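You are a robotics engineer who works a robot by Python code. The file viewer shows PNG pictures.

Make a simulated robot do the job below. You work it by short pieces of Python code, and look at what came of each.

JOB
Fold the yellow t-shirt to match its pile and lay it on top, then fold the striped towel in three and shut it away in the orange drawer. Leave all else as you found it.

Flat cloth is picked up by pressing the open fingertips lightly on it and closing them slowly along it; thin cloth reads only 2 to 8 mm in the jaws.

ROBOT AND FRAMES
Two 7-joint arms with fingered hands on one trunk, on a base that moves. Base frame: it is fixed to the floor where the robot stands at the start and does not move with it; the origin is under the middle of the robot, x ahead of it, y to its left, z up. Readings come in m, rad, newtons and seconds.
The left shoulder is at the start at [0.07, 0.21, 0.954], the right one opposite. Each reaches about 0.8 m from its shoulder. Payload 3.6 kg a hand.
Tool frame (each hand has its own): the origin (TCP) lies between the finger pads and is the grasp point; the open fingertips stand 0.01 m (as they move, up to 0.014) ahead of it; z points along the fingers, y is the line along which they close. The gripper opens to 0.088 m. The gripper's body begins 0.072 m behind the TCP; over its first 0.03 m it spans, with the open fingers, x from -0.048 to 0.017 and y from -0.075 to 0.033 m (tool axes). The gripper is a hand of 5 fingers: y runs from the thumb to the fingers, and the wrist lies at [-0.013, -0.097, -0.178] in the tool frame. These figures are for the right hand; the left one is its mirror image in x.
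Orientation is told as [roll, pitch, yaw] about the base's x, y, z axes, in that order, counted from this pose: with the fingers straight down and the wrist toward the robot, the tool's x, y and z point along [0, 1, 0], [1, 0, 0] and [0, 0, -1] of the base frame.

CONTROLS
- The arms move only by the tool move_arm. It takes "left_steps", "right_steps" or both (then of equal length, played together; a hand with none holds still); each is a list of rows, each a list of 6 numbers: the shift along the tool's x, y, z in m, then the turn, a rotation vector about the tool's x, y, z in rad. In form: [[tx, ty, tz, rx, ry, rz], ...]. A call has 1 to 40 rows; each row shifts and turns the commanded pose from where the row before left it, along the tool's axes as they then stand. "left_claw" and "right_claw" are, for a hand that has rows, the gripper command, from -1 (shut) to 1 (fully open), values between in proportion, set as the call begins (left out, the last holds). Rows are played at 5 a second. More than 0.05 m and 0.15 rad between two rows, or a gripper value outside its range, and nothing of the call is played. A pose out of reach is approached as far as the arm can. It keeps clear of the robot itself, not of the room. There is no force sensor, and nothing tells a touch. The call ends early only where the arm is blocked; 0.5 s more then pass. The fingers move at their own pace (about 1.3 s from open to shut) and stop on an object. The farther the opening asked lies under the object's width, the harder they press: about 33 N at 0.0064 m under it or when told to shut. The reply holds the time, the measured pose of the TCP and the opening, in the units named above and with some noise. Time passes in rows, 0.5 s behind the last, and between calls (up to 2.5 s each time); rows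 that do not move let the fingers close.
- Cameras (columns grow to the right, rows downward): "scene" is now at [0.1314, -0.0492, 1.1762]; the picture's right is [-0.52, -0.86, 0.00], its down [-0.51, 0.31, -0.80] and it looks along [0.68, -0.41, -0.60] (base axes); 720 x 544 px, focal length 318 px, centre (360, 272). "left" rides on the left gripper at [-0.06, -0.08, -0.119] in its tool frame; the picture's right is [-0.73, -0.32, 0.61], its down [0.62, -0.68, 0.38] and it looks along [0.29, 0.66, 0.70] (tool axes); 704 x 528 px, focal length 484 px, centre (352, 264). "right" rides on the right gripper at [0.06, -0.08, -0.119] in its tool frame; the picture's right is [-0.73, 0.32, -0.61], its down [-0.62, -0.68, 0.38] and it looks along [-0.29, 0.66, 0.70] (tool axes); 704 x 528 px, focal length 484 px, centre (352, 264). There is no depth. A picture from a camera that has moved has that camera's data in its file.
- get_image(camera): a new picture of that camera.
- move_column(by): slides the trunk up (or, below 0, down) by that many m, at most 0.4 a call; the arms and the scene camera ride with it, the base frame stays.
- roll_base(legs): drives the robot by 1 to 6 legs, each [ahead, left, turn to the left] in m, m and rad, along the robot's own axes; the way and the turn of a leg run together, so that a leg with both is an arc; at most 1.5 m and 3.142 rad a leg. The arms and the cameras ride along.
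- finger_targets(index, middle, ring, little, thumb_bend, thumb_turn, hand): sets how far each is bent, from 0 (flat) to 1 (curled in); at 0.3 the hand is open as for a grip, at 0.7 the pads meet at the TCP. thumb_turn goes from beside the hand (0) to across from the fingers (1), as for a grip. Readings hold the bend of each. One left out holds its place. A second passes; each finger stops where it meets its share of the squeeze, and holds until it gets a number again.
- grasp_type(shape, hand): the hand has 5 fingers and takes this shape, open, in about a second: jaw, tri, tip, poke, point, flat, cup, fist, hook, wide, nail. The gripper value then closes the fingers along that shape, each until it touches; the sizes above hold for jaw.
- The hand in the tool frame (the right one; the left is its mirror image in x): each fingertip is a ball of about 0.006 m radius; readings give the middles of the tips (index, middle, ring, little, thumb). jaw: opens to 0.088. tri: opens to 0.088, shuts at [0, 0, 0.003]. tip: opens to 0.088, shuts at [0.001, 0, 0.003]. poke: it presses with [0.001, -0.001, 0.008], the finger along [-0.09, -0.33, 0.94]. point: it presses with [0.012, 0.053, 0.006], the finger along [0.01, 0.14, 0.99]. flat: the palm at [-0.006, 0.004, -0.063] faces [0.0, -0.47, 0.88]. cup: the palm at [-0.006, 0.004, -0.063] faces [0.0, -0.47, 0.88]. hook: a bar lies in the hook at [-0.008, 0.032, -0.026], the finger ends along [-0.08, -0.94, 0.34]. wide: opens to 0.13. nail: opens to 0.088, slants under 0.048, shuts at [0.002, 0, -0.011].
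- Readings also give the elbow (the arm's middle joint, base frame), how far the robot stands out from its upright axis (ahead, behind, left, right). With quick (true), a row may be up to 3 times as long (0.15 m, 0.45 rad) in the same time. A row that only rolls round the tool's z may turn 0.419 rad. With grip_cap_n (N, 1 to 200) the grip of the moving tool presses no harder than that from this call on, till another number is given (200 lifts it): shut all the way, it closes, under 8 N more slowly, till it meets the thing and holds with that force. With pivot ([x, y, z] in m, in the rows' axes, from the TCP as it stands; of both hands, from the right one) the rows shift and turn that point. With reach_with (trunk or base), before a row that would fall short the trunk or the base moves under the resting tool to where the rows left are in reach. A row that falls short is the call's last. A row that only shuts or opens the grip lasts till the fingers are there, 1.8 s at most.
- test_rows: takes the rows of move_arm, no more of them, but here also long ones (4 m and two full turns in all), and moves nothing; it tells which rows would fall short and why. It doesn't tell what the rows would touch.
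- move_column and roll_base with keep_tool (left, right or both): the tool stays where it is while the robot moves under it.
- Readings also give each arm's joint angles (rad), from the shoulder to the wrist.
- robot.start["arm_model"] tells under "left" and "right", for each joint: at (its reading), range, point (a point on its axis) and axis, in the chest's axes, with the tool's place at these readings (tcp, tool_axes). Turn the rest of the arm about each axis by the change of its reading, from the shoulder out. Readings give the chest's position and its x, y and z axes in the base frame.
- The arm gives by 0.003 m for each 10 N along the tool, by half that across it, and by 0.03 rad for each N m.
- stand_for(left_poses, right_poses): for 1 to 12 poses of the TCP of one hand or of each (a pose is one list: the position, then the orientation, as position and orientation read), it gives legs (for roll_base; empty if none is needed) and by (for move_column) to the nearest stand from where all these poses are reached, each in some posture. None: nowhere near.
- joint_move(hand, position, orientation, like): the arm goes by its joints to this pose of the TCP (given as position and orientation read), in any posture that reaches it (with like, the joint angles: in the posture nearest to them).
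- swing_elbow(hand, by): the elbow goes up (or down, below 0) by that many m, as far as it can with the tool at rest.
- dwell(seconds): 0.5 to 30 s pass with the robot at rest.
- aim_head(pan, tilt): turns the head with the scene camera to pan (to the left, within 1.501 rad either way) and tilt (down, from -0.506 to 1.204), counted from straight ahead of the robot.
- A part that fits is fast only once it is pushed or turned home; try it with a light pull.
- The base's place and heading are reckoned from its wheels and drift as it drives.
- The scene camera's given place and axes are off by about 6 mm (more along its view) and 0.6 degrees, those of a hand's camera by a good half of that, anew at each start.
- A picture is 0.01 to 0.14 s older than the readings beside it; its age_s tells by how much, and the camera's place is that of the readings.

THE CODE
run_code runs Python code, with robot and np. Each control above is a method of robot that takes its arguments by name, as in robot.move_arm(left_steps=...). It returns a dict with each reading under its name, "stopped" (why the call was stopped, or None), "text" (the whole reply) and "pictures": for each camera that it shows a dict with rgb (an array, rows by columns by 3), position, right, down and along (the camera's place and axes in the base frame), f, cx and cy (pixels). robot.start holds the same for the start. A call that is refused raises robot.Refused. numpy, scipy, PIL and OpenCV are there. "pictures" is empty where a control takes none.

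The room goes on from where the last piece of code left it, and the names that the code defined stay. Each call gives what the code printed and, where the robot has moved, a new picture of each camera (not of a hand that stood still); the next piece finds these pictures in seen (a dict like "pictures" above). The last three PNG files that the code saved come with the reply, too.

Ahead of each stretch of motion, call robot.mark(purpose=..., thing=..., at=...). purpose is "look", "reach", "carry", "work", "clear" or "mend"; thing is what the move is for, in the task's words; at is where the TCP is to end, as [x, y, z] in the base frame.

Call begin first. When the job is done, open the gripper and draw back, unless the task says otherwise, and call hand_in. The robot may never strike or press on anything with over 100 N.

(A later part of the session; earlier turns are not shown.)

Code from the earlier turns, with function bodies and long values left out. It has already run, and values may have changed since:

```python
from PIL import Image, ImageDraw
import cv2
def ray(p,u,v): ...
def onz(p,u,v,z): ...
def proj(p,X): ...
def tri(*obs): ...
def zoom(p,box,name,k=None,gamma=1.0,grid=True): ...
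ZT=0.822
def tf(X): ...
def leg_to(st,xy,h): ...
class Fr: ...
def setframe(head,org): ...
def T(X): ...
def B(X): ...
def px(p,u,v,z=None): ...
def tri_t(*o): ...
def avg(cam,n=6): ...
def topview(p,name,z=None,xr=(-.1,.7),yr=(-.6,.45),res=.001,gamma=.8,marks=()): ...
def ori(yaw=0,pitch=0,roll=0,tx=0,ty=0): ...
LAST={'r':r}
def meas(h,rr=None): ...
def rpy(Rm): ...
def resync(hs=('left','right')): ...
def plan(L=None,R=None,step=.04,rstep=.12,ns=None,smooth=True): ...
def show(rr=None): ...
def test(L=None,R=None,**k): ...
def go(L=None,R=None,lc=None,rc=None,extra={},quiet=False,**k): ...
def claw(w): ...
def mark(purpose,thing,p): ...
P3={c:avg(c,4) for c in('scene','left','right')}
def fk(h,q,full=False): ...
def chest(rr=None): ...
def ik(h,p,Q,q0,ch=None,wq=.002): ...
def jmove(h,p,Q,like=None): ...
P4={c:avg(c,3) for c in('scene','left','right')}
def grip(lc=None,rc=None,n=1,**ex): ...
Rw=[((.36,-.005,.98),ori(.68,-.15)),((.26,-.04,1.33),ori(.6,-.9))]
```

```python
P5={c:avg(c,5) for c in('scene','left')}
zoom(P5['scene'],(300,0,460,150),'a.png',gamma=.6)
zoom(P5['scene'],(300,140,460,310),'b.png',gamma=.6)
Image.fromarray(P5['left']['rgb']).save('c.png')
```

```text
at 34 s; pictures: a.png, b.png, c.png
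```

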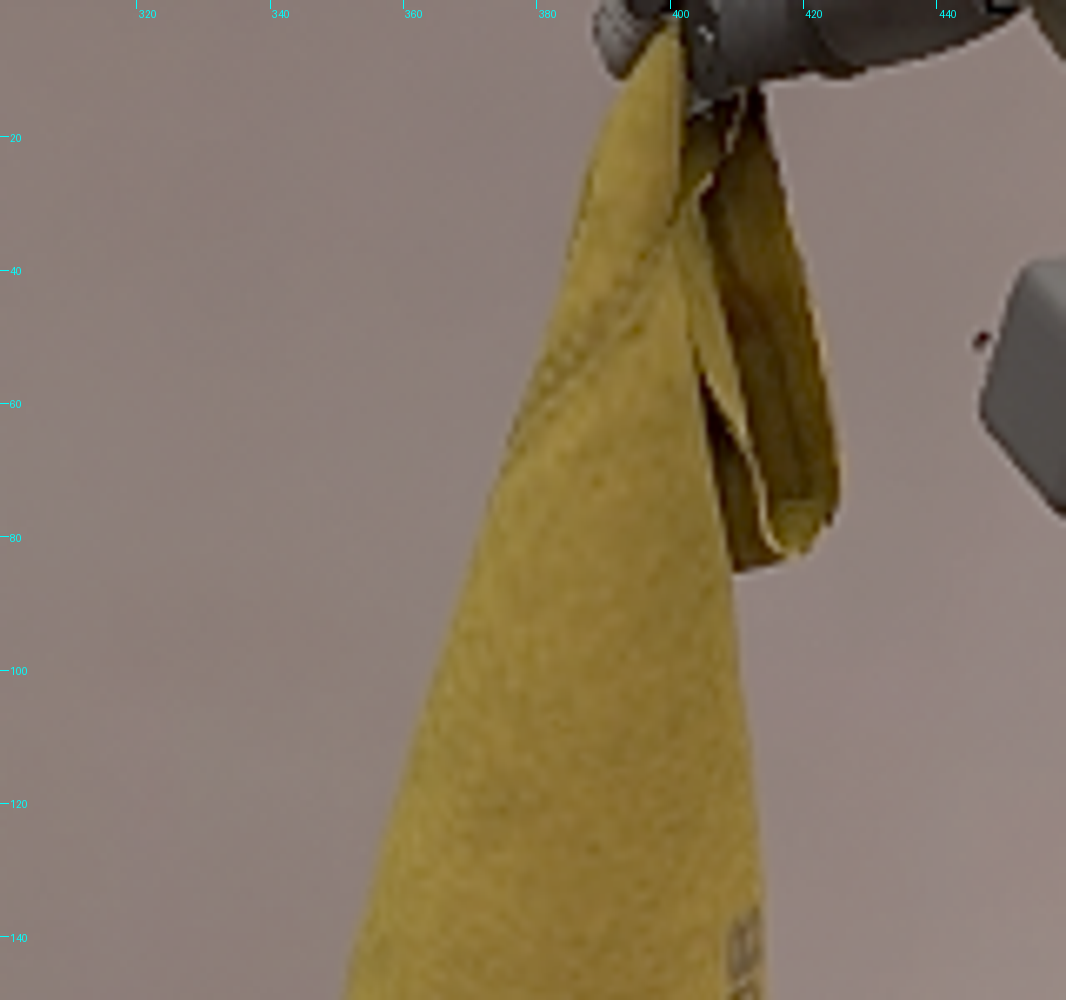

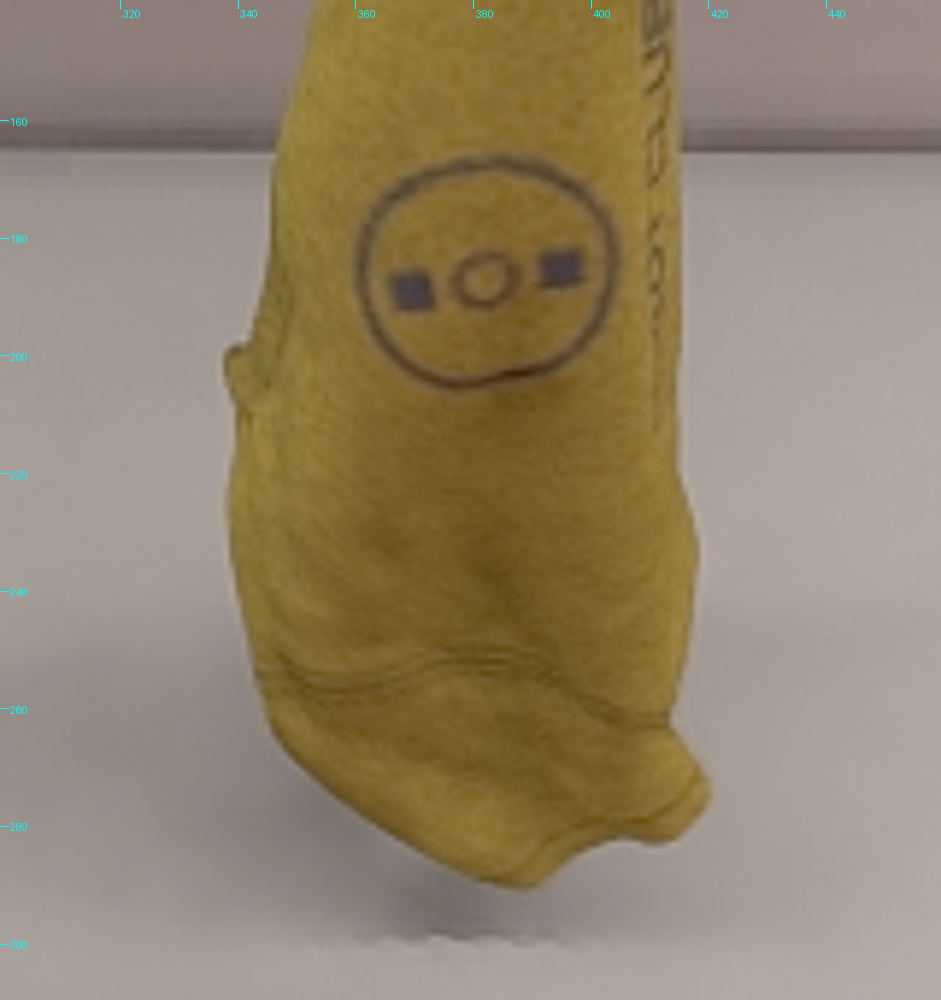

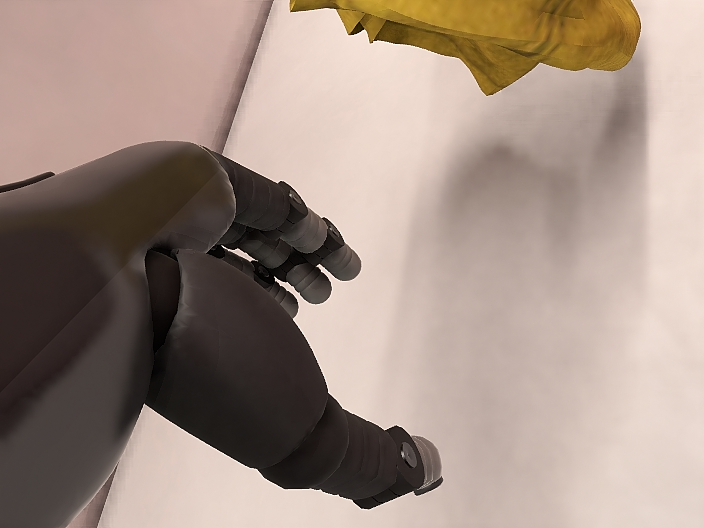

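```python
def sim(h,w,ch=None,q0=None,**k):
    o=plan(**{h[0].upper():w},**k)[h];q=np.array(q0 if q0 is not None else LAST['r'][h+'_joint angles']);out=[]
    for p,Q in zip(o[1][1:],o[2][1:]):
        q,e=ik(h,p,Q,q,ch);out.append((p,q,e))
    return out
Rw1=[((.26,-.17,1.33),ori(-.35,-.8))]
Rw2=[((.20,.02,1.16),ori(-.2,-.7)),((.15,.17,1.0),ori(.3,-.5)),((.12,.27,.86),ori(.7,-.35))]
Lw1=[((.2,.46,1.08),ori(-.6,-.2))]
test(L=Lw1,R=Rw1);test(R=Rw1+Rw2)
for p,q_,e in sim('right',Rw1+Rw2)[::3]:print(p.round(2),q_.round(2),round(e,3))
```

```text
8 rows: every row is in reach
left fingertips at the last pose, as now bent (base frame): [[1.724, 0.406, 1.082], [1.738, 0.407, 1.083], [1.752, 0.408, 1.087], [1.765, 0.411, 1.098], [1.722, 0.477, 1.069]]
right fingertips at the last pose, as now bent (base frame): [[1.291, -0.015, 1.331], [1.274, -0.019, 1.33], [1.26, -0.019, 1.329], [1.246, -0.017, 1.337], [1.282, -0.013, 1.327]]
27 rows: every row is in reach
right fingertips at the last pose, as now bent (base frame): [[1.534, 0.386, 0.858], [1.529, 0.369, 0.858], [1.522, 0.357, 0.859], [1.517, 0.345, 0.87], [1.527, 0.38, 0.857]]
[ 0.26 -0.07  1.33] [ 1.81  0.92 -1.47  2.09  0.53 -0.76  1.27] 0.0
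[ 0.26 -0.14  1.33] [ 1.86  0.96 -1.47  2.17  0.49 -1.15  1.35] 0.0
[ 0.26 -0.17  1.33] [ 2.41  0.73 -2.09  2.13  0.64 -1.39  1.77] 0.0
[ 0.25 -0.15  1.31] [ 2.56  0.52 -2.28  2.11  0.8  -1.39  1.98] 0.0
[ 0.23 -0.07  1.24] [ 2.54  0.18 -2.35  2.14  0.89 -1.39  2.31] 0.0
[0.2  0.02 1.16] [ 2.44 -0.2  -2.34  2.05  1.   -1.39  2.56] 0.0
[0.17 0.1  1.08] [ 2.28 -0.35 -2.34  1.97  0.83 -1.31  2.6 ] 0.0
[0.15 0.17 1.  ] [ 1.96 -0.38 -2.34  1.79  0.57 -1.24  2.46] 0.0
[0.13 0.23 0.92] [ 1.59 -0.38 -2.32  1.51  0.33 -1.06  2.19] 0.0
at 34 s; pictures: scene
```

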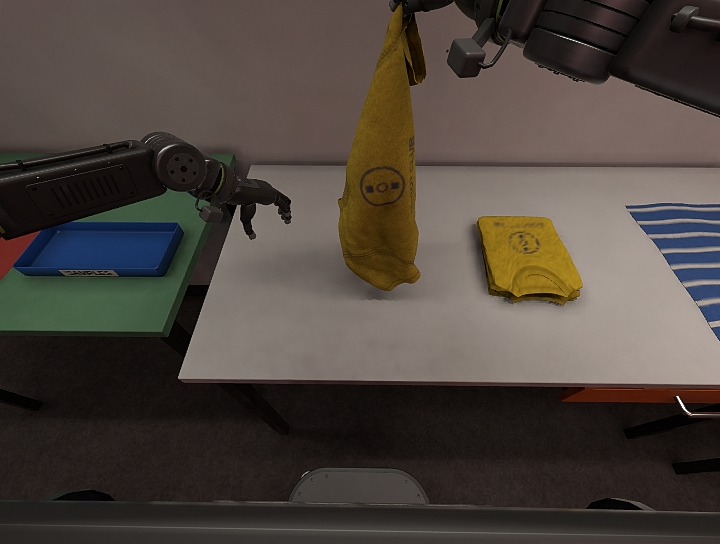

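```python
Rw1=[((.27,-.16,1.33),ori(-.3,-.95))]
mark("work","yellow t-shirt",Rw1[-1][0])
go(L=Lw1,R=Rw1,ns=[10])
P6={c:avg(c,2) for c in('scene','left')}
zoom(P6['scene'],(340,0,600,310),'a.png',gamma=.6)
```

```text
left pos [0.2009 0.4608 1.0784] err [ 0.0009  0.0008 -0.0016] rpy [-0.01 -0.2  -0.6 ] w 0.0618 q [ 1.54  1.47 -1.59  1.47  2.17 -0.87 -0.85] elb [-0.19  0.51  1.25]
right pos [ 0.2708 -0.1592  1.3313] err [0.0008 0.0008 0.0013] rpy [-0.   -0.95 -0.29] w 0.0002 q [ 2.57  0.5  -2.37  2.11  0.6  -1.41  2.07] elb [-0.07 -0.34  1.47]
t 37.3 stopped None chest [-0.3138  0.0011  1.2518]
["left joints allow a turn about the tool's z of: [0.698, -1.745]", "right joints allow a turn about the tool's z of: [0.698, -1.222]"]
at 38 s; pictures: scene, right, left, a.png
```

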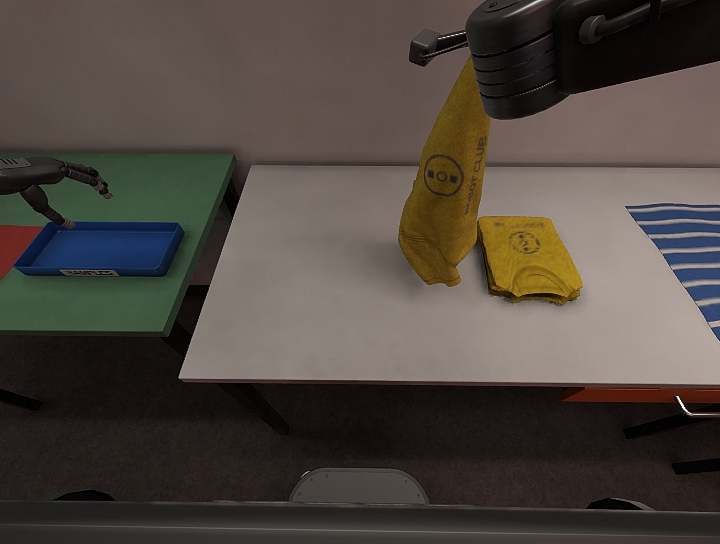

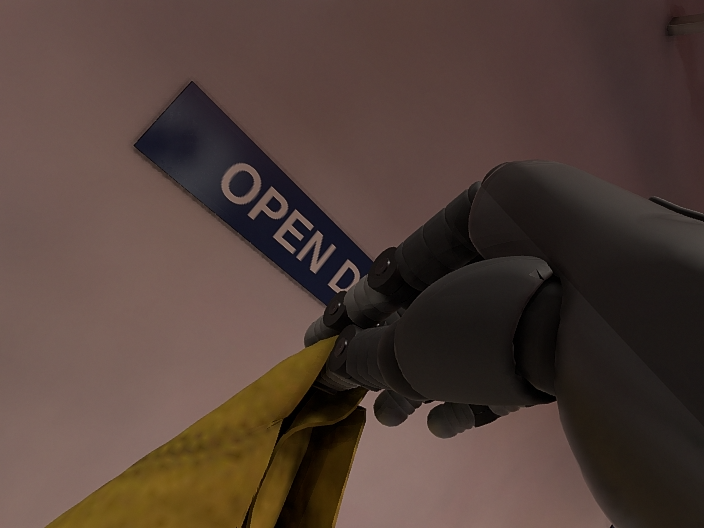

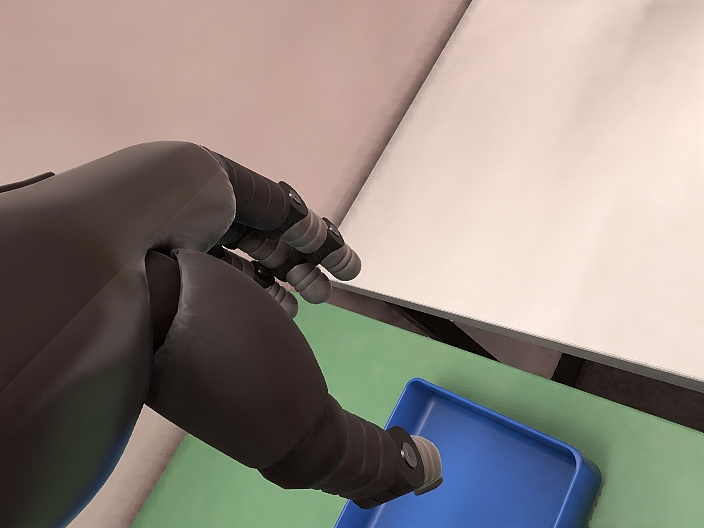

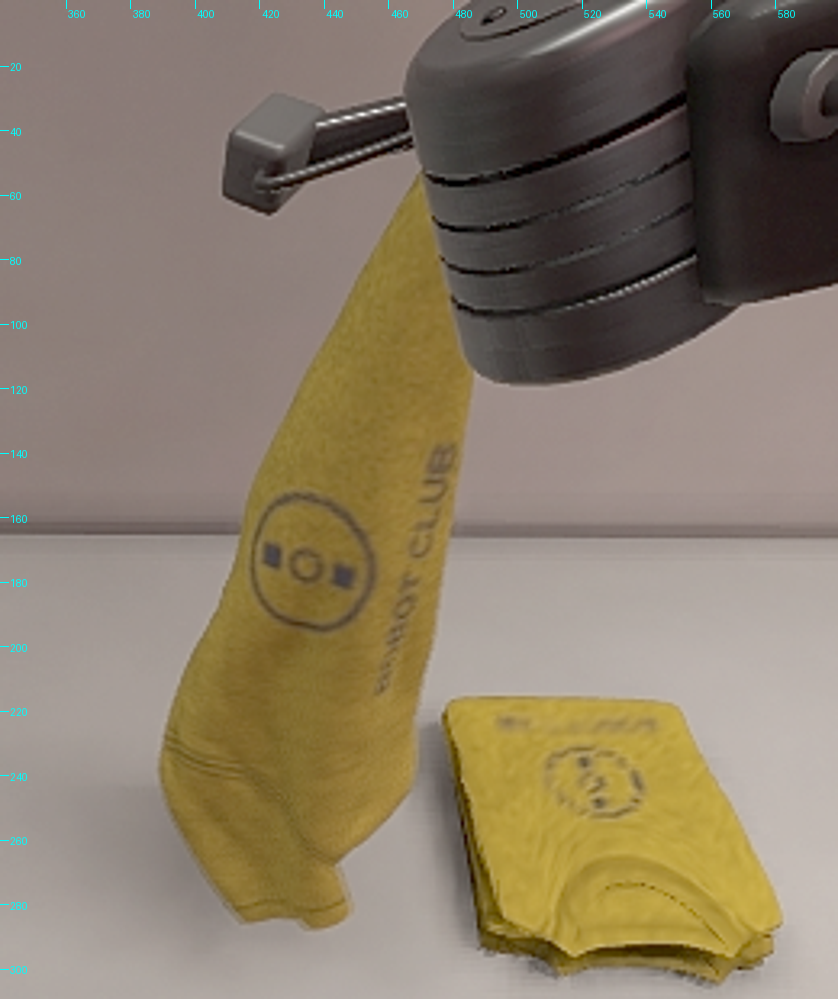

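```python
Rw2=[((.345,-.165,1.325),ori(-.4,-.95)),((.32,-.135,1.27),ori(-.35,-.9)),((.20,.02,1.09),ori(0,-.7)),((.075,.21,.87),ori(.7,-.4))]
test(R=Rw2,step=.025)
mark("work","yellow t-shirt",Rw2[-1][0])
go(R=Rw2,step=.025)
```

```text
31 rows: every row is in reach
right fingertips at the last pose, as now bent (base frame): [[1.461, 0.381, 0.868], [1.455, 0.364, 0.868], [1.448, 0.352, 0.869], [1.443, 0.34, 0.879], [1.453, 0.375, 0.867]]
left pos [0.2009 0.4611 1.0782] err [ 0.0009  0.0011 -0.0018] rpy [-0.01 -0.2  -0.6 ] w 0.0618 q [ 1.54  1.47 -1.59  1.48  2.17 -0.87 -0.84] elb [-0.19  0.51  1.25]
right pos [0.0747 0.2093 0.87  ] err [-0.0003 -0.0007  0.    ] rpy [-0.  -0.4  0.7] w 0.0002 q [ 1.37 -0.21 -2.27  1.66  0.03 -1.11  2.05] elb [ 0.04 -0.12  1.17]
t 48.1 stopped None chest [-0.3138  0.0031  1.2508]
["right joints allow a turn about the tool's z of: [0.524, -2.618]"]
at 48 s; pictures: scene, right
```

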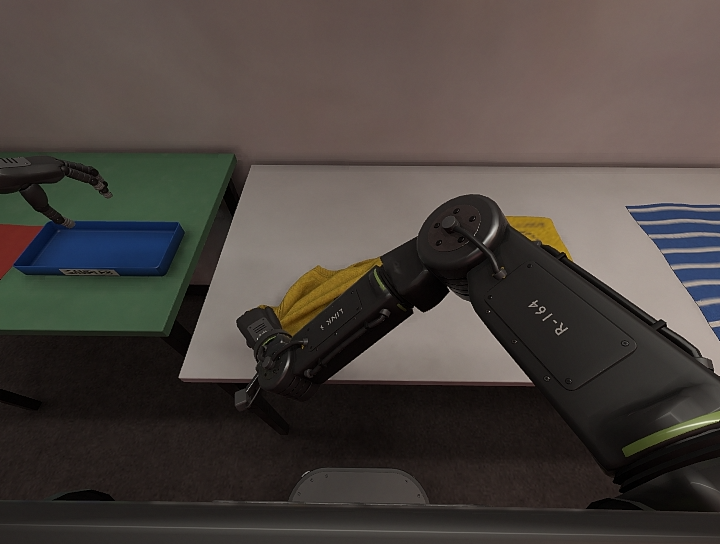

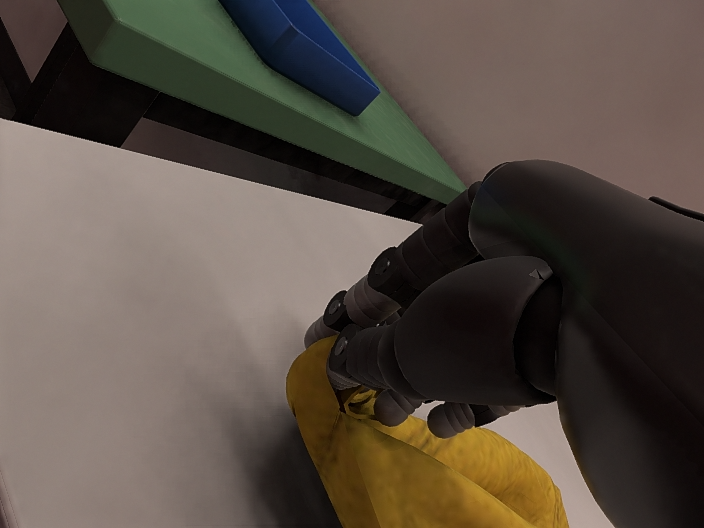

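```python
mark("clear","yellow t-shirt",(.25,-.25,1.05))
grip(rc=claw(.05))
go(R=[((.08,.20,.96),ori(.75,-.3)),((.25,-.26,1.05),ori(.9,-.1))],L=[None,((.2,.36,1.03),ori(-.9,0))],step=.048)
P7={c:avg(c,4) for c in('scene','left','right')}
topview(P7['scene'],'a.png',z=ZT+.02,xr=(-.05,.55),yr=(-.35,.4),res=.0006,gamma=.65)
```

```text
left pos [0.2009 0.4611 1.0783] err [ 0.0009  0.0011 -0.0017] rpy [-0.01 -0.2  -0.6 ] w 0.0618 q [ 1.54  1.47 -1.59  1.48  2.17 -0.87 -0.84] elb [-0.19  0.51  1.25]
right pos [0.0748 0.2092 0.8701] err [-0.0002 -0.0008  0.0001] rpy [-0.  -0.4  0.7] w 0.0489 q [ 1.37 -0.21 -2.27  1.66  0.03 -1.11  2.05] elb [ 0.04 -0.12  1.17]
t 49.3 stopped None chest [-0.3138  0.0032  1.2508]
["right joints allow a turn about the tool's z of: [0.524, -2.618]"]
left pos [0.1995 0.3605 1.0303] err [-0.0005  0.0005  0.0003] rpy [-0.   -0.   -0.91] w 0.0618 q [ 1.51  1.28 -1.63  1.58  2.   -0.95 -0.79] elb [-0.14  0.5   1.24]
right pos [ 0.2511 -0.2606  1.0505] err [ 0.0011 -0.0006  0.0005] rpy [-0.   -0.1   0.91] w 0.0489 q [ 1.78  1.09 -1.96  1.61  2.08 -0.7  -0.64] elb [-0.08 -0.47  1.27]
t 54.4 stopped None chest [-0.3138  0.0008  1.2515]
["left joints allow a turn about the tool's z of: [0.698, -2.443]", "right joints allow a turn about the tool's z of: [0.349, -1.047]"]
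at 54 s; pictures: scene, right, left, a.png
```

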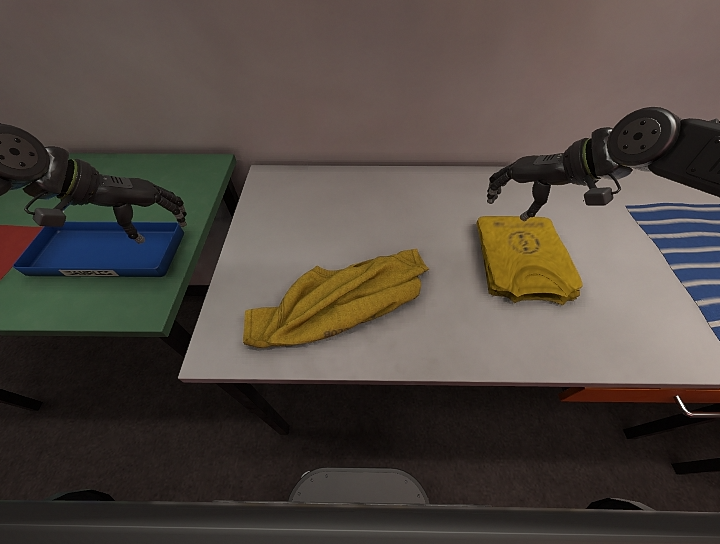

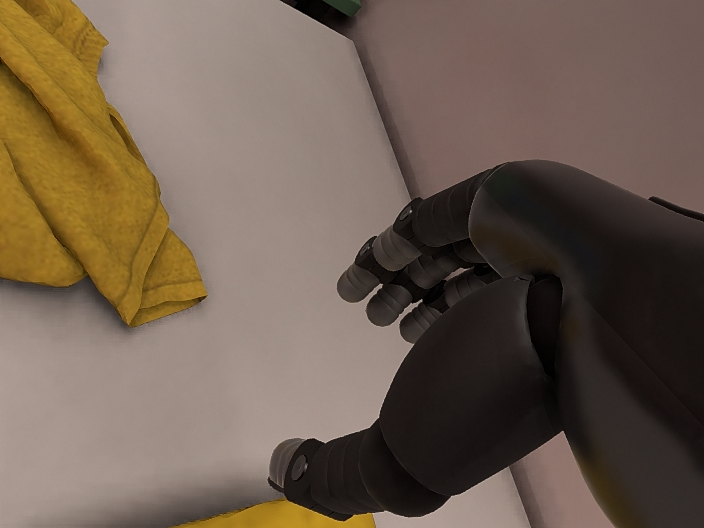

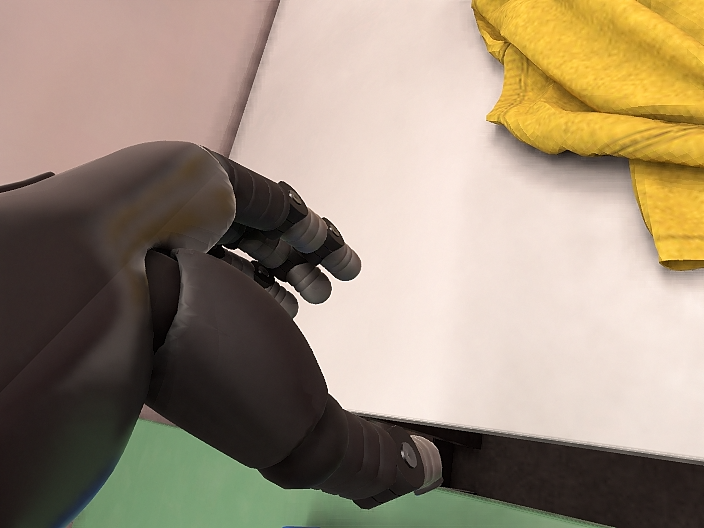

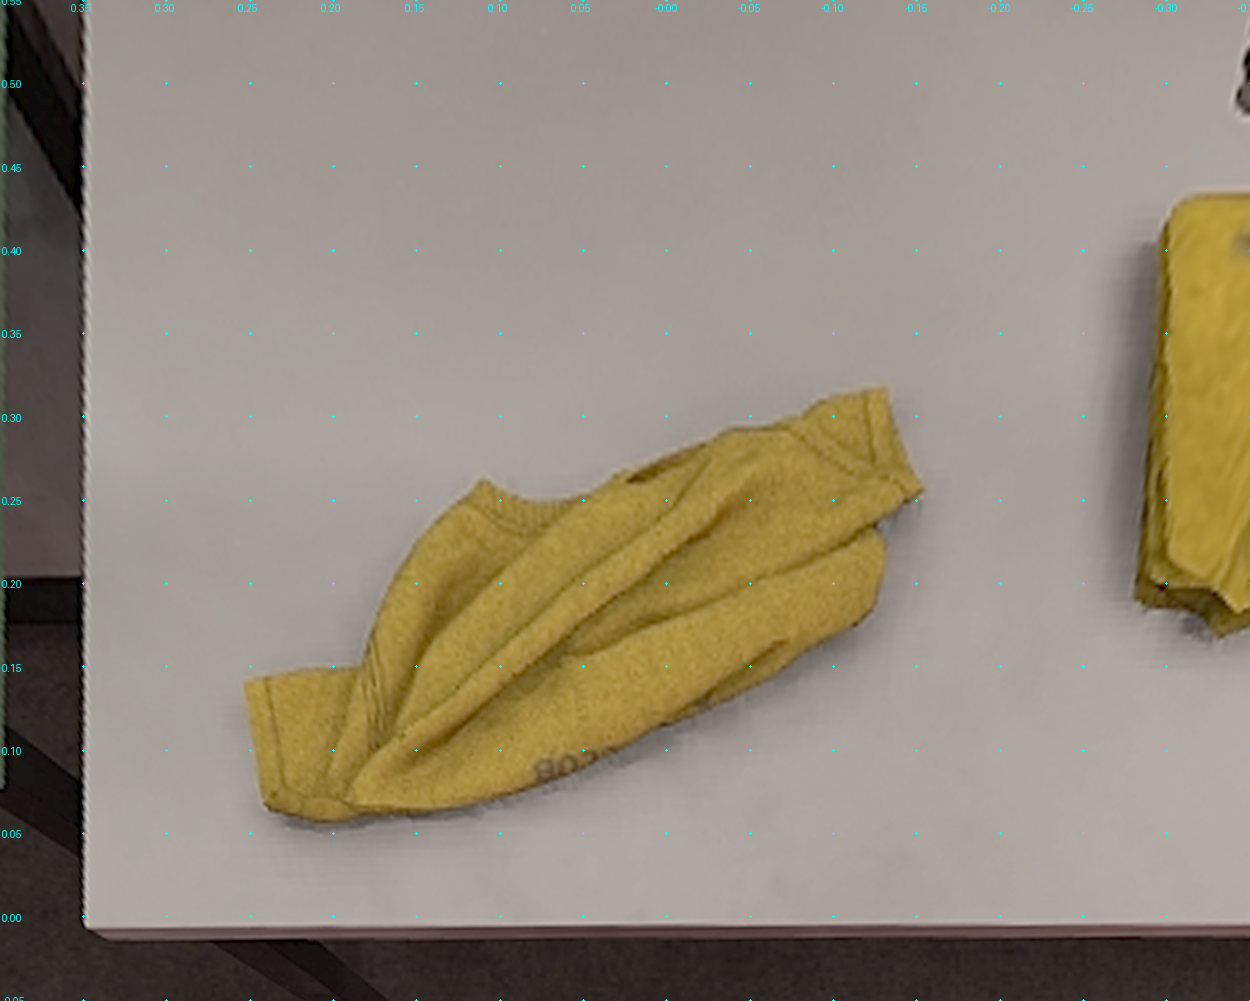

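```python
zoom(P7['right'],(0,0,260,340),'a.png',gamma=.75)
zoom(P7['left'],(450,0,704,290),'b.png',gamma=1.2)
zoom(P7['scene'],(235,235,440,360),'c.png',gamma=.7)
```

```text
at 54 s; pictures: a.png, b.png, c.png
```

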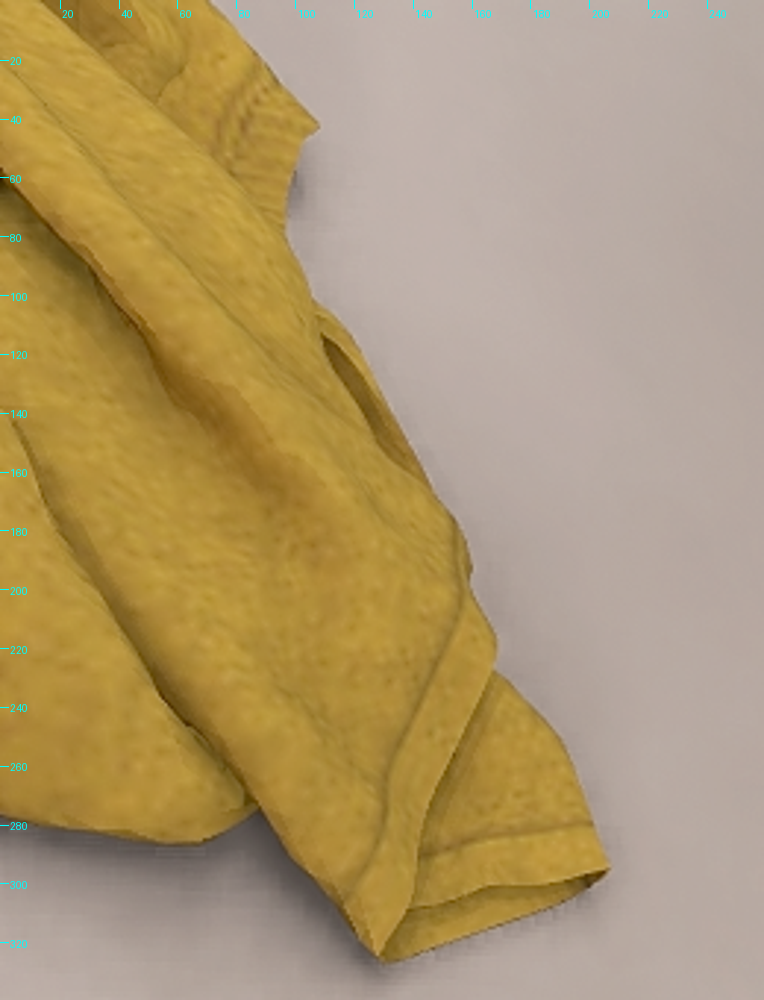

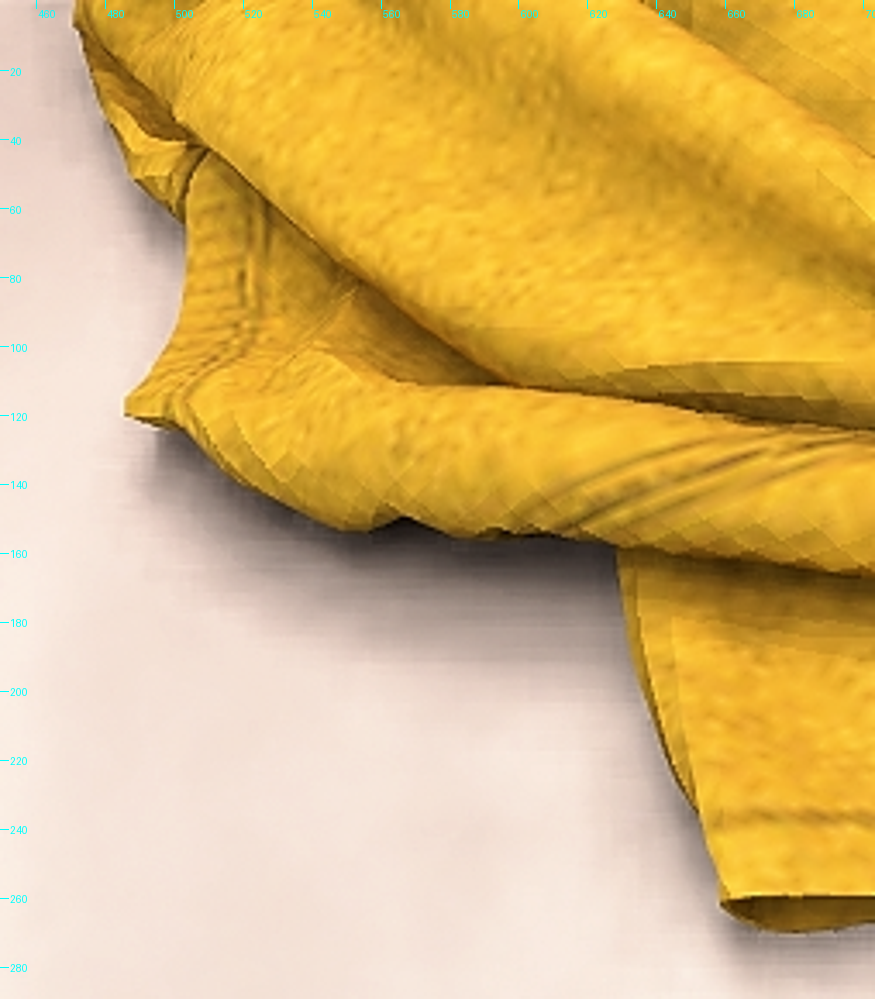

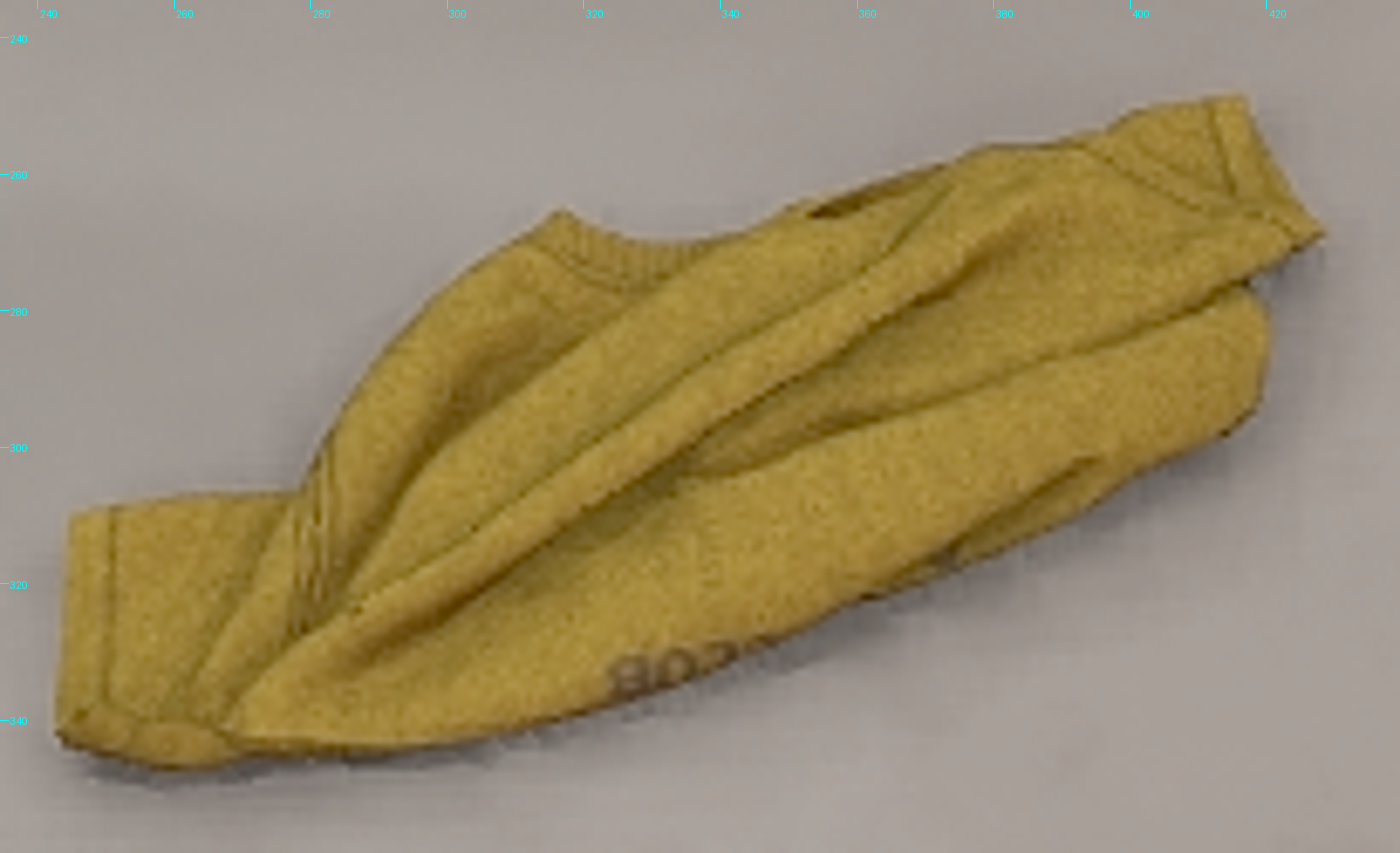

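```python
S7,L7,R7=P7['scene'],P7['left'],P7['right']
print('neckL',tri_t((S7,316.8,265),(L7,485.5,117),(R7,108,42)))
print('hem corner',tri_t((S7,428.5,268.9),(R7,128,324)))
print('sleeveR top',tri_t((S7,416.8,248.6),(R7,207,295)))
print('sleeveL top',tri_t((S7,244.8,309.5),(L7,658.3,260.5)))
print('sleeveL hemline',tri_t((S7,251,308.7),(L7,653,236)))
print('seam',tri_t((S7,283.3,297.8),(L7,606,148)))
print('hem far',tri_t((S7,393,255.5),(R7,157,200)))
print('slit',tri_t((S7,352.5,265.5),(R7,109,113)))
for yaw in(0,.4,.7,1.0):
    x,e=ik('left',np.array([.17,.17,.84]),ori(yaw),LAST['r']['left_joint angles']);print(yaw,x.round(2),round(e,3))
def dense(pa,pb,xr,yr,zs=np.arange(.815,.90,.002),res=.002,win=9):
    xs=np.arange(xr[1],xr[0],-res);ys=np.arange(yr[1],yr[0],-res);YY,XX=np.meshgrid(ys,xs);sc=[]
    for z in zs:
        Pw=B(np.stack([XX,YY,np.full_like(XX,z)],-1).reshape(-1,3));ims=[]
        for p in(pa,pb):
            uv=proj(p,Pw).reshape(*XX.shape,2).astype(np.float32);g=cv2.remap(p['rgb'][...,0].astype(np.float32),uv[...,0],uv[...,1],cv2.INTER_LINEAR);ims.append(g)
        bl=lambda a:cv2.GaussianBlur(a,(0,0),win/3)
        a_,b_=[g-bl(g) for g in ims];sc.append(bl(a_*b_)/np.sqrt(bl(a_*a_)*bl(b_*b_)+1e-3))
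    sc=np.array(sc);return xs,ys,zs[sc.argmax(0)],sc.max(0)
xs,ys,Z,Cc=dense(S7,R7,(.16,.33),(-.17,.05),win=13)
print('    ',ys[::8].round(3))
for i in range(0,len(xs),6):print('%.3f'%xs[i],' '.join('%6.3f'%Z[i,j] if Cc[i,j]>.6 else '   -  ' for j in range(0,len(ys),8)))
```

```text
neckL (array([0.2655, 0.1088, 0.8381]), [array([0.8, 0.3]), array([3.8, 1.1]), array([ 4.6, -1.8])])
hem corner (array([ 0.2682, -0.1589,  0.8235]), [array([0.1, 0.3]), array([ 1.1, -0.7])])
sleeveR top (array([ 0.3291, -0.1351,  0.8276]), [array([-0.,  0.]), array([ 0.1, -0. ])])
sleeveL top (array([0.143 , 0.2538, 0.8423]), [array([ 0.3, -0.5]), array([2.2, 0.8])])
sleeveL hemline (array([0.1443, 0.2395, 0.8454]), [array([ 0.4, -0.9]), array([3.6, 1.2])])
seam (array([0.1697, 0.1731, 0.8499]), [array([ 0.3, -0.8]), array([3. , 0.8])])
hem far (array([ 0.2836, -0.0706,  0.8556]), [array([0. , 0.1]), array([ 0.4, -0.2])])
slit (array([0.2622, 0.0242, 0.8375]), [array([0.5, 1.5]), array([ 4.3, -1.7])])
0 [ 0.73  0.81 -1.31  1.89  0.31 -1.13  1.24] 0.0
0.4 [ 0.94  0.72 -1.56  1.85  0.33 -1.39  1.74] 0.0
0.7 [ 0.07 -0.23 -0.12  1.79  2.48  1.39 -2.42] 0.0
1.0 [ 0.11 -0.38 -0.03  1.69  2.23  1.39 -2.2 ] 0.007
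     [ 0.05   0.034  0.018  0.002 -0.014 -0.03  -0.046 -0.062 -0.078 -0.094 -0.11  -0.126 -0.142 -0.158]
0.330  0.821    -      -    0.815  0.821  0.835  0.839  0.843  0.847    -      -      -      -      -  
0.318  0.821    -    0.815  0.817    -      -      -      -      -      -      -      -      -    0.823
0.306  0.823  0.821  0.831  0.841    -      -      -      -      -      -      -      -      -      -  
0.294  0.837    -      -      -      -      -      -    0.853    -      -      -      -      -      -  
0.282  0.851    -      -      -      -      -      -    0.853    -      -      -      -      -      -  
0.270    -      -      -      -      -      -      -      -      -      -      -      -      -      -  
0.258    -      -      -      -      -    0.837  0.843    -      -      -      -      -      -      -  
0.246    -      -      -      -    0.835  0.843  0.843    -      -      -    0.843    -      -    0.817
0.234    -      -    0.849  0.835  0.843  0.839  0.847    -      -    0.849    -      -    0.829  0.829
0.222    -    0.843  0.849  0.835  0.835  0.841    -      -      -      -    0.877  0.873  0.829  0.831
0.210  0.839  0.841  0.843  0.839  0.843    -      -      -      -      -    0.873    -      -      -  
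0.198  0.837  0.833  0.843  0.845  0.851    -      -      -      -      -      -      -      -      -  
0.186  0.837    -      -    0.847    -      -      -      -      -      -      -      -      -      -  
0.174    -      -      -      -      -      -      -      -      -      -      -      -      -      -  
0.162    -      -      -      -      -      -      -      -      -      -      -      -      -      -
at 54 s; pictures: none, as the robot has not moved
```

```python
Rw=[((.252,-.06,.95),ori(.65)),((.252,-.04,.89),ori(.65))]
mark("reach","yellow t-shirt",Rw[-1][0])
go(R=Rw,rc=claw(.045),step=[.045,.03])
P8={c:avg(c,3) for c in('left','right')}
zoom(P8['left'],(440,0,704,200),'a.png')
xs,ys,Z,Cc=dense(P8['right'],R7,(.2,.31),(-.12,.05),win=11,res=.001)
print('    ',ys[::12].round(3))
for i in range(0,len(xs),8):print('%.3f'%xs[i],' '.join('%6.3f'%Z[i,j] if Cc[i,j]>.6 else '   -  ' for j in range(0,len(ys),12)))
```

```text
left pos [0.2    0.3628 1.0294] err [-0.      0.0028 -0.0006] rpy [-0.01 -0.   -0.91] w 0.0618 q [ 1.53  1.29 -1.66  1.58  2.01 -0.94 -0.8 ] elb [-0.14  0.5   1.25]
right pos [ 0.2527 -0.0396  0.8891] err [ 0.0007  0.0004 -0.0009] rpy [0.   0.   0.65] w 0.0453 q [ 1.52  0.45 -2.11  1.52  0.96 -0.49  0.91] elb [ 0.04 -0.31  1.23]
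t 57.5 stopped None chest [-0.3136  0.0013  1.2528]
["right joints allow a turn about the tool's z of: [2.094, -0.175]"]
     [ 0.05   0.038  0.026  0.014  0.002 -0.01  -0.022 -0.034 -0.046 -0.058 -0.07  -0.082 -0.094 -0.106 -0.118]
0.310    -      -    0.893    -    0.815  0.821    -      -    0.839    -      -      -      -      -      -  
0.302  0.815    -      -      -      -      -      -      -      -      -      -      -      -      -      -  
0.294    -      -      -      -      -      -      -      -      -      -      -      -      -      -      -  
0.286  0.823    -      -      -      -      -      -      -      -      -      -      -      -      -      -  
0.278  0.831    -      -      -      -      -      -      -      -      -      -      -      -      -      -  
0.270    -      -      -      -      -      -      -      -      -      -      -      -      -      -      -  
0.262  0.857    -      -      -      -      -      -      -      -      -      -      -      -      -      -  
0.254    -      -      -      -      -      -      -      -      -      -      -      -      -      -      -  
0.246  0.823    -      -      -      -    0.831    -    0.837    -      -      -      -      -      -      -  
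0.238    -      -      -      -    0.851    -      -      -      -      -      -      -      -      -      -  
0.230    -      -      -    0.851  0.851    -      -    0.853    -      -      -      -      -      -      -  
0.222    -      -      -    0.853  0.853  0.849  0.849  0.855    -      -      -      -      -      -      -  
0.214    -    0.845  0.849  0.853  0.849  0.849  0.851    -      -      -      -      -      -      -      -  
0.206    -    0.847  0.849  0.849  0.851  0.851  0.853    -      -      -      -      -      -      -      -
at 57 s; pictures: scene, right, a.png
```

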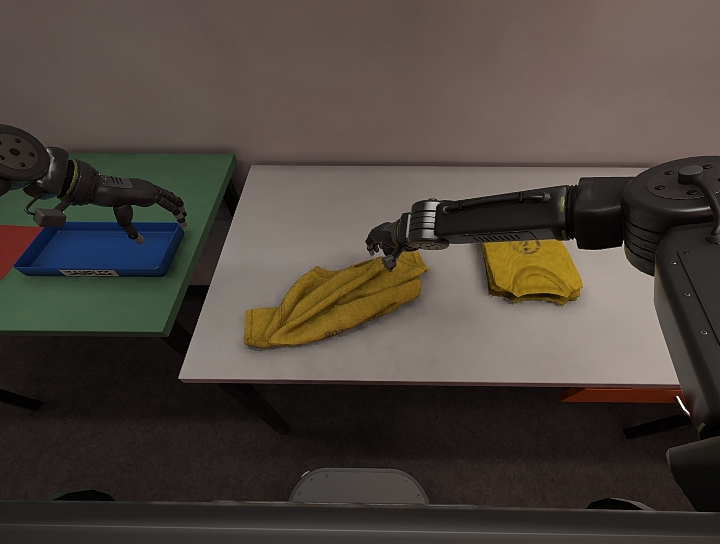

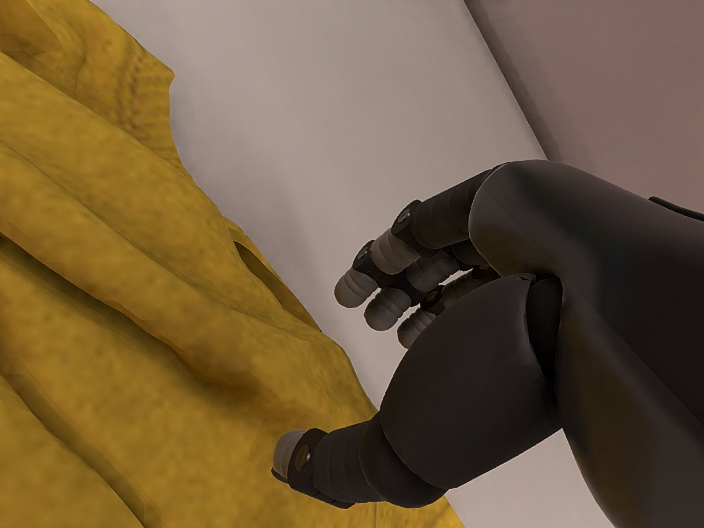

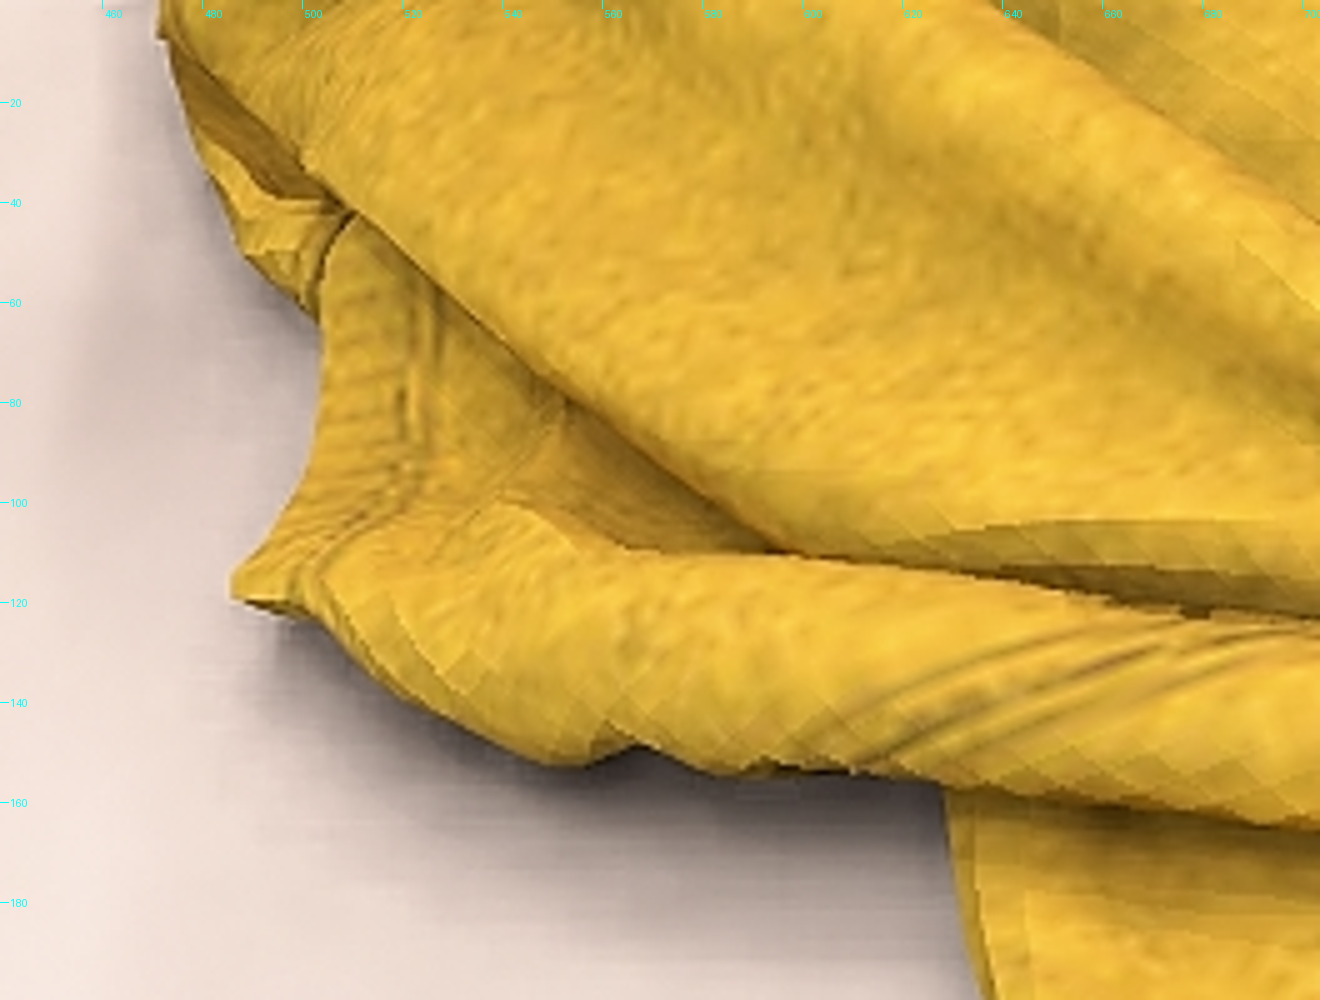

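```python
mark("reach","yellow t-shirt",(.246,-.044,.852))
go(R=[(.246,-.044,.852)],step=.02,quiet=True)
grip(rc=-1)
Rw=[((.225,-.05,.94),ori(.6)),((.14,-.065,.97),ori(.55))]
mark("work","yellow t-shirt",(.04,-.08,.88))
go(R=Rw,step=.025)
```

```text
left pos [0.2    0.3628 1.0294] err [-0.      0.0028 -0.0006] rpy [-0.01 -0.   -0.91] w 0.0618 q [ 1.53  1.29 -1.66  1.58  2.01 -0.94 -0.8 ] elb [-0.14  0.5   1.25]
right pos [ 0.2463 -0.0453  0.8514] err [ 0.0003 -0.0013 -0.0006] rpy [0.   0.   0.65] w 0.0285 q [ 1.42  0.45 -2.09  1.47  0.85 -0.46  0.94] elb [ 0.04 -0.32  1.2 ]
t 59.1 stopped None chest [-0.3137  0.0014  1.2528]
["right joints allow a turn about the tool's z of: [2.094, -0.175]"]
left pos [0.1999 0.3626 1.0295] err [-0.0001  0.0026 -0.0005] rpy [-0.01 -0.   -0.91] w 0.0618 q [ 1.53  1.28 -1.65  1.58  2.01 -0.95 -0.79] elb [-0.14  0.5   1.25]
right pos [ 0.1403 -0.0653  0.9717] err [ 0.0003 -0.0003  0.0017] rpy [-0.    0.    0.56] w 0.0 q [ 1.66  0.73 -2.04  2.16  0.73 -0.88  1.25] elb [ 0.   -0.4   1.26]
t 61.4 stopped None chest [-0.3143  0.0005  1.2507]
["right joints allow a turn about the tool's z of: [2.443, -0.524]"]
at 61 s; pictures: scene, right
```

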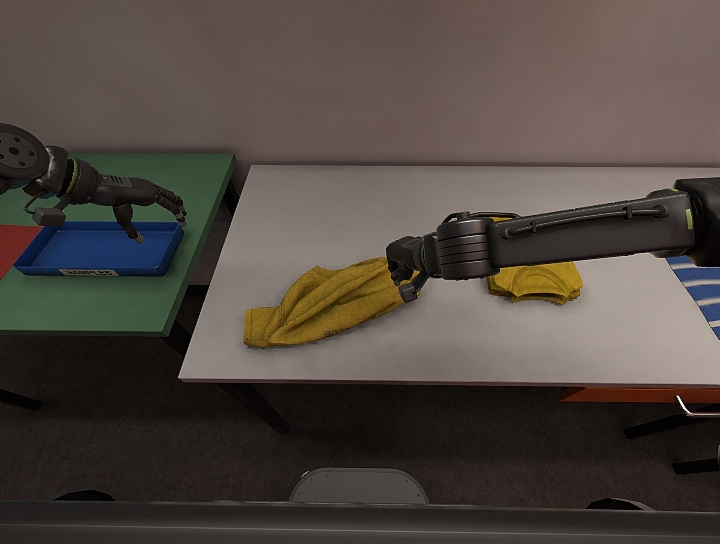

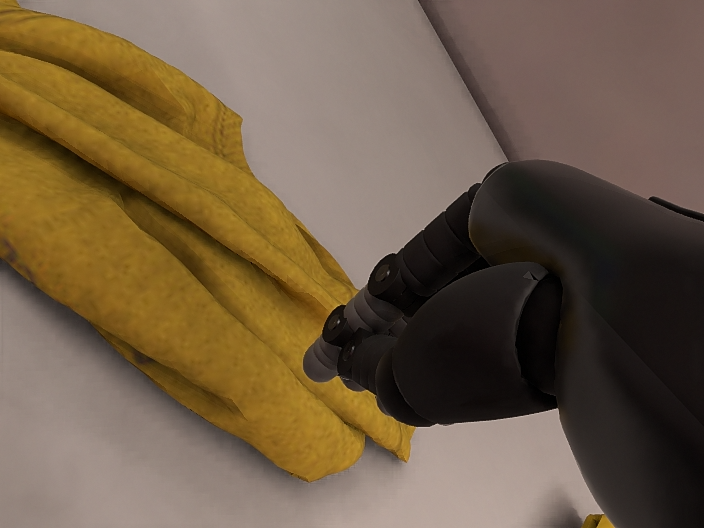

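```python
mark("mend","yellow t-shirt",(.246,-.044,.847))
go(R=[((.235,-.047,.91),ori(.65)),(.246,-.044,.847)],rc=claw(.05),step=[.03,.02],quiet=True)
grip(rc=-1,n=7)
print(LAST['r']['right_fingertips'],LAST['r']['right_bend'])
zoom(robot.get_image(camera='right')['pictures']['right'],(150,200,500,528),'a.png',gamma=.7)
```

```text
left pos [0.2    0.3628 1.0294] err [-0.      0.0028 -0.0006] rpy [-0.01 -0.   -0.91] w 0.0618 q [ 1.53  1.29 -1.65  1.58  2.01 -0.95 -0.79] elb [-0.14  0.5   1.25]
right pos [ 0.2455 -0.0453  0.8473] err [-0.0005 -0.0013  0.0003] rpy [-0.   -0.    0.65] w 0.0 q [ 1.41  0.44 -2.08  1.46  0.84 -0.46  0.94] elb [ 0.04 -0.32  1.19]
t 65.6 stopped None chest [-0.3137  0.0017  1.2515]
["right joints allow a turn about the tool's z of: [2.094, -0.175]"]
[[0.0045, 0.0021, 0.0021], [-0.0094, 0.0042, 0.0044], [-0.0232, 0.0041, 0.0012], [-0.0357, 0.0054, -0.01], [-0.0007, -0.0122, 0.0041]] [0.7, 0.7, 0.71, 0.7, 0.7, 1.0]
at 66 s; pictures: scene, right, a.png
```

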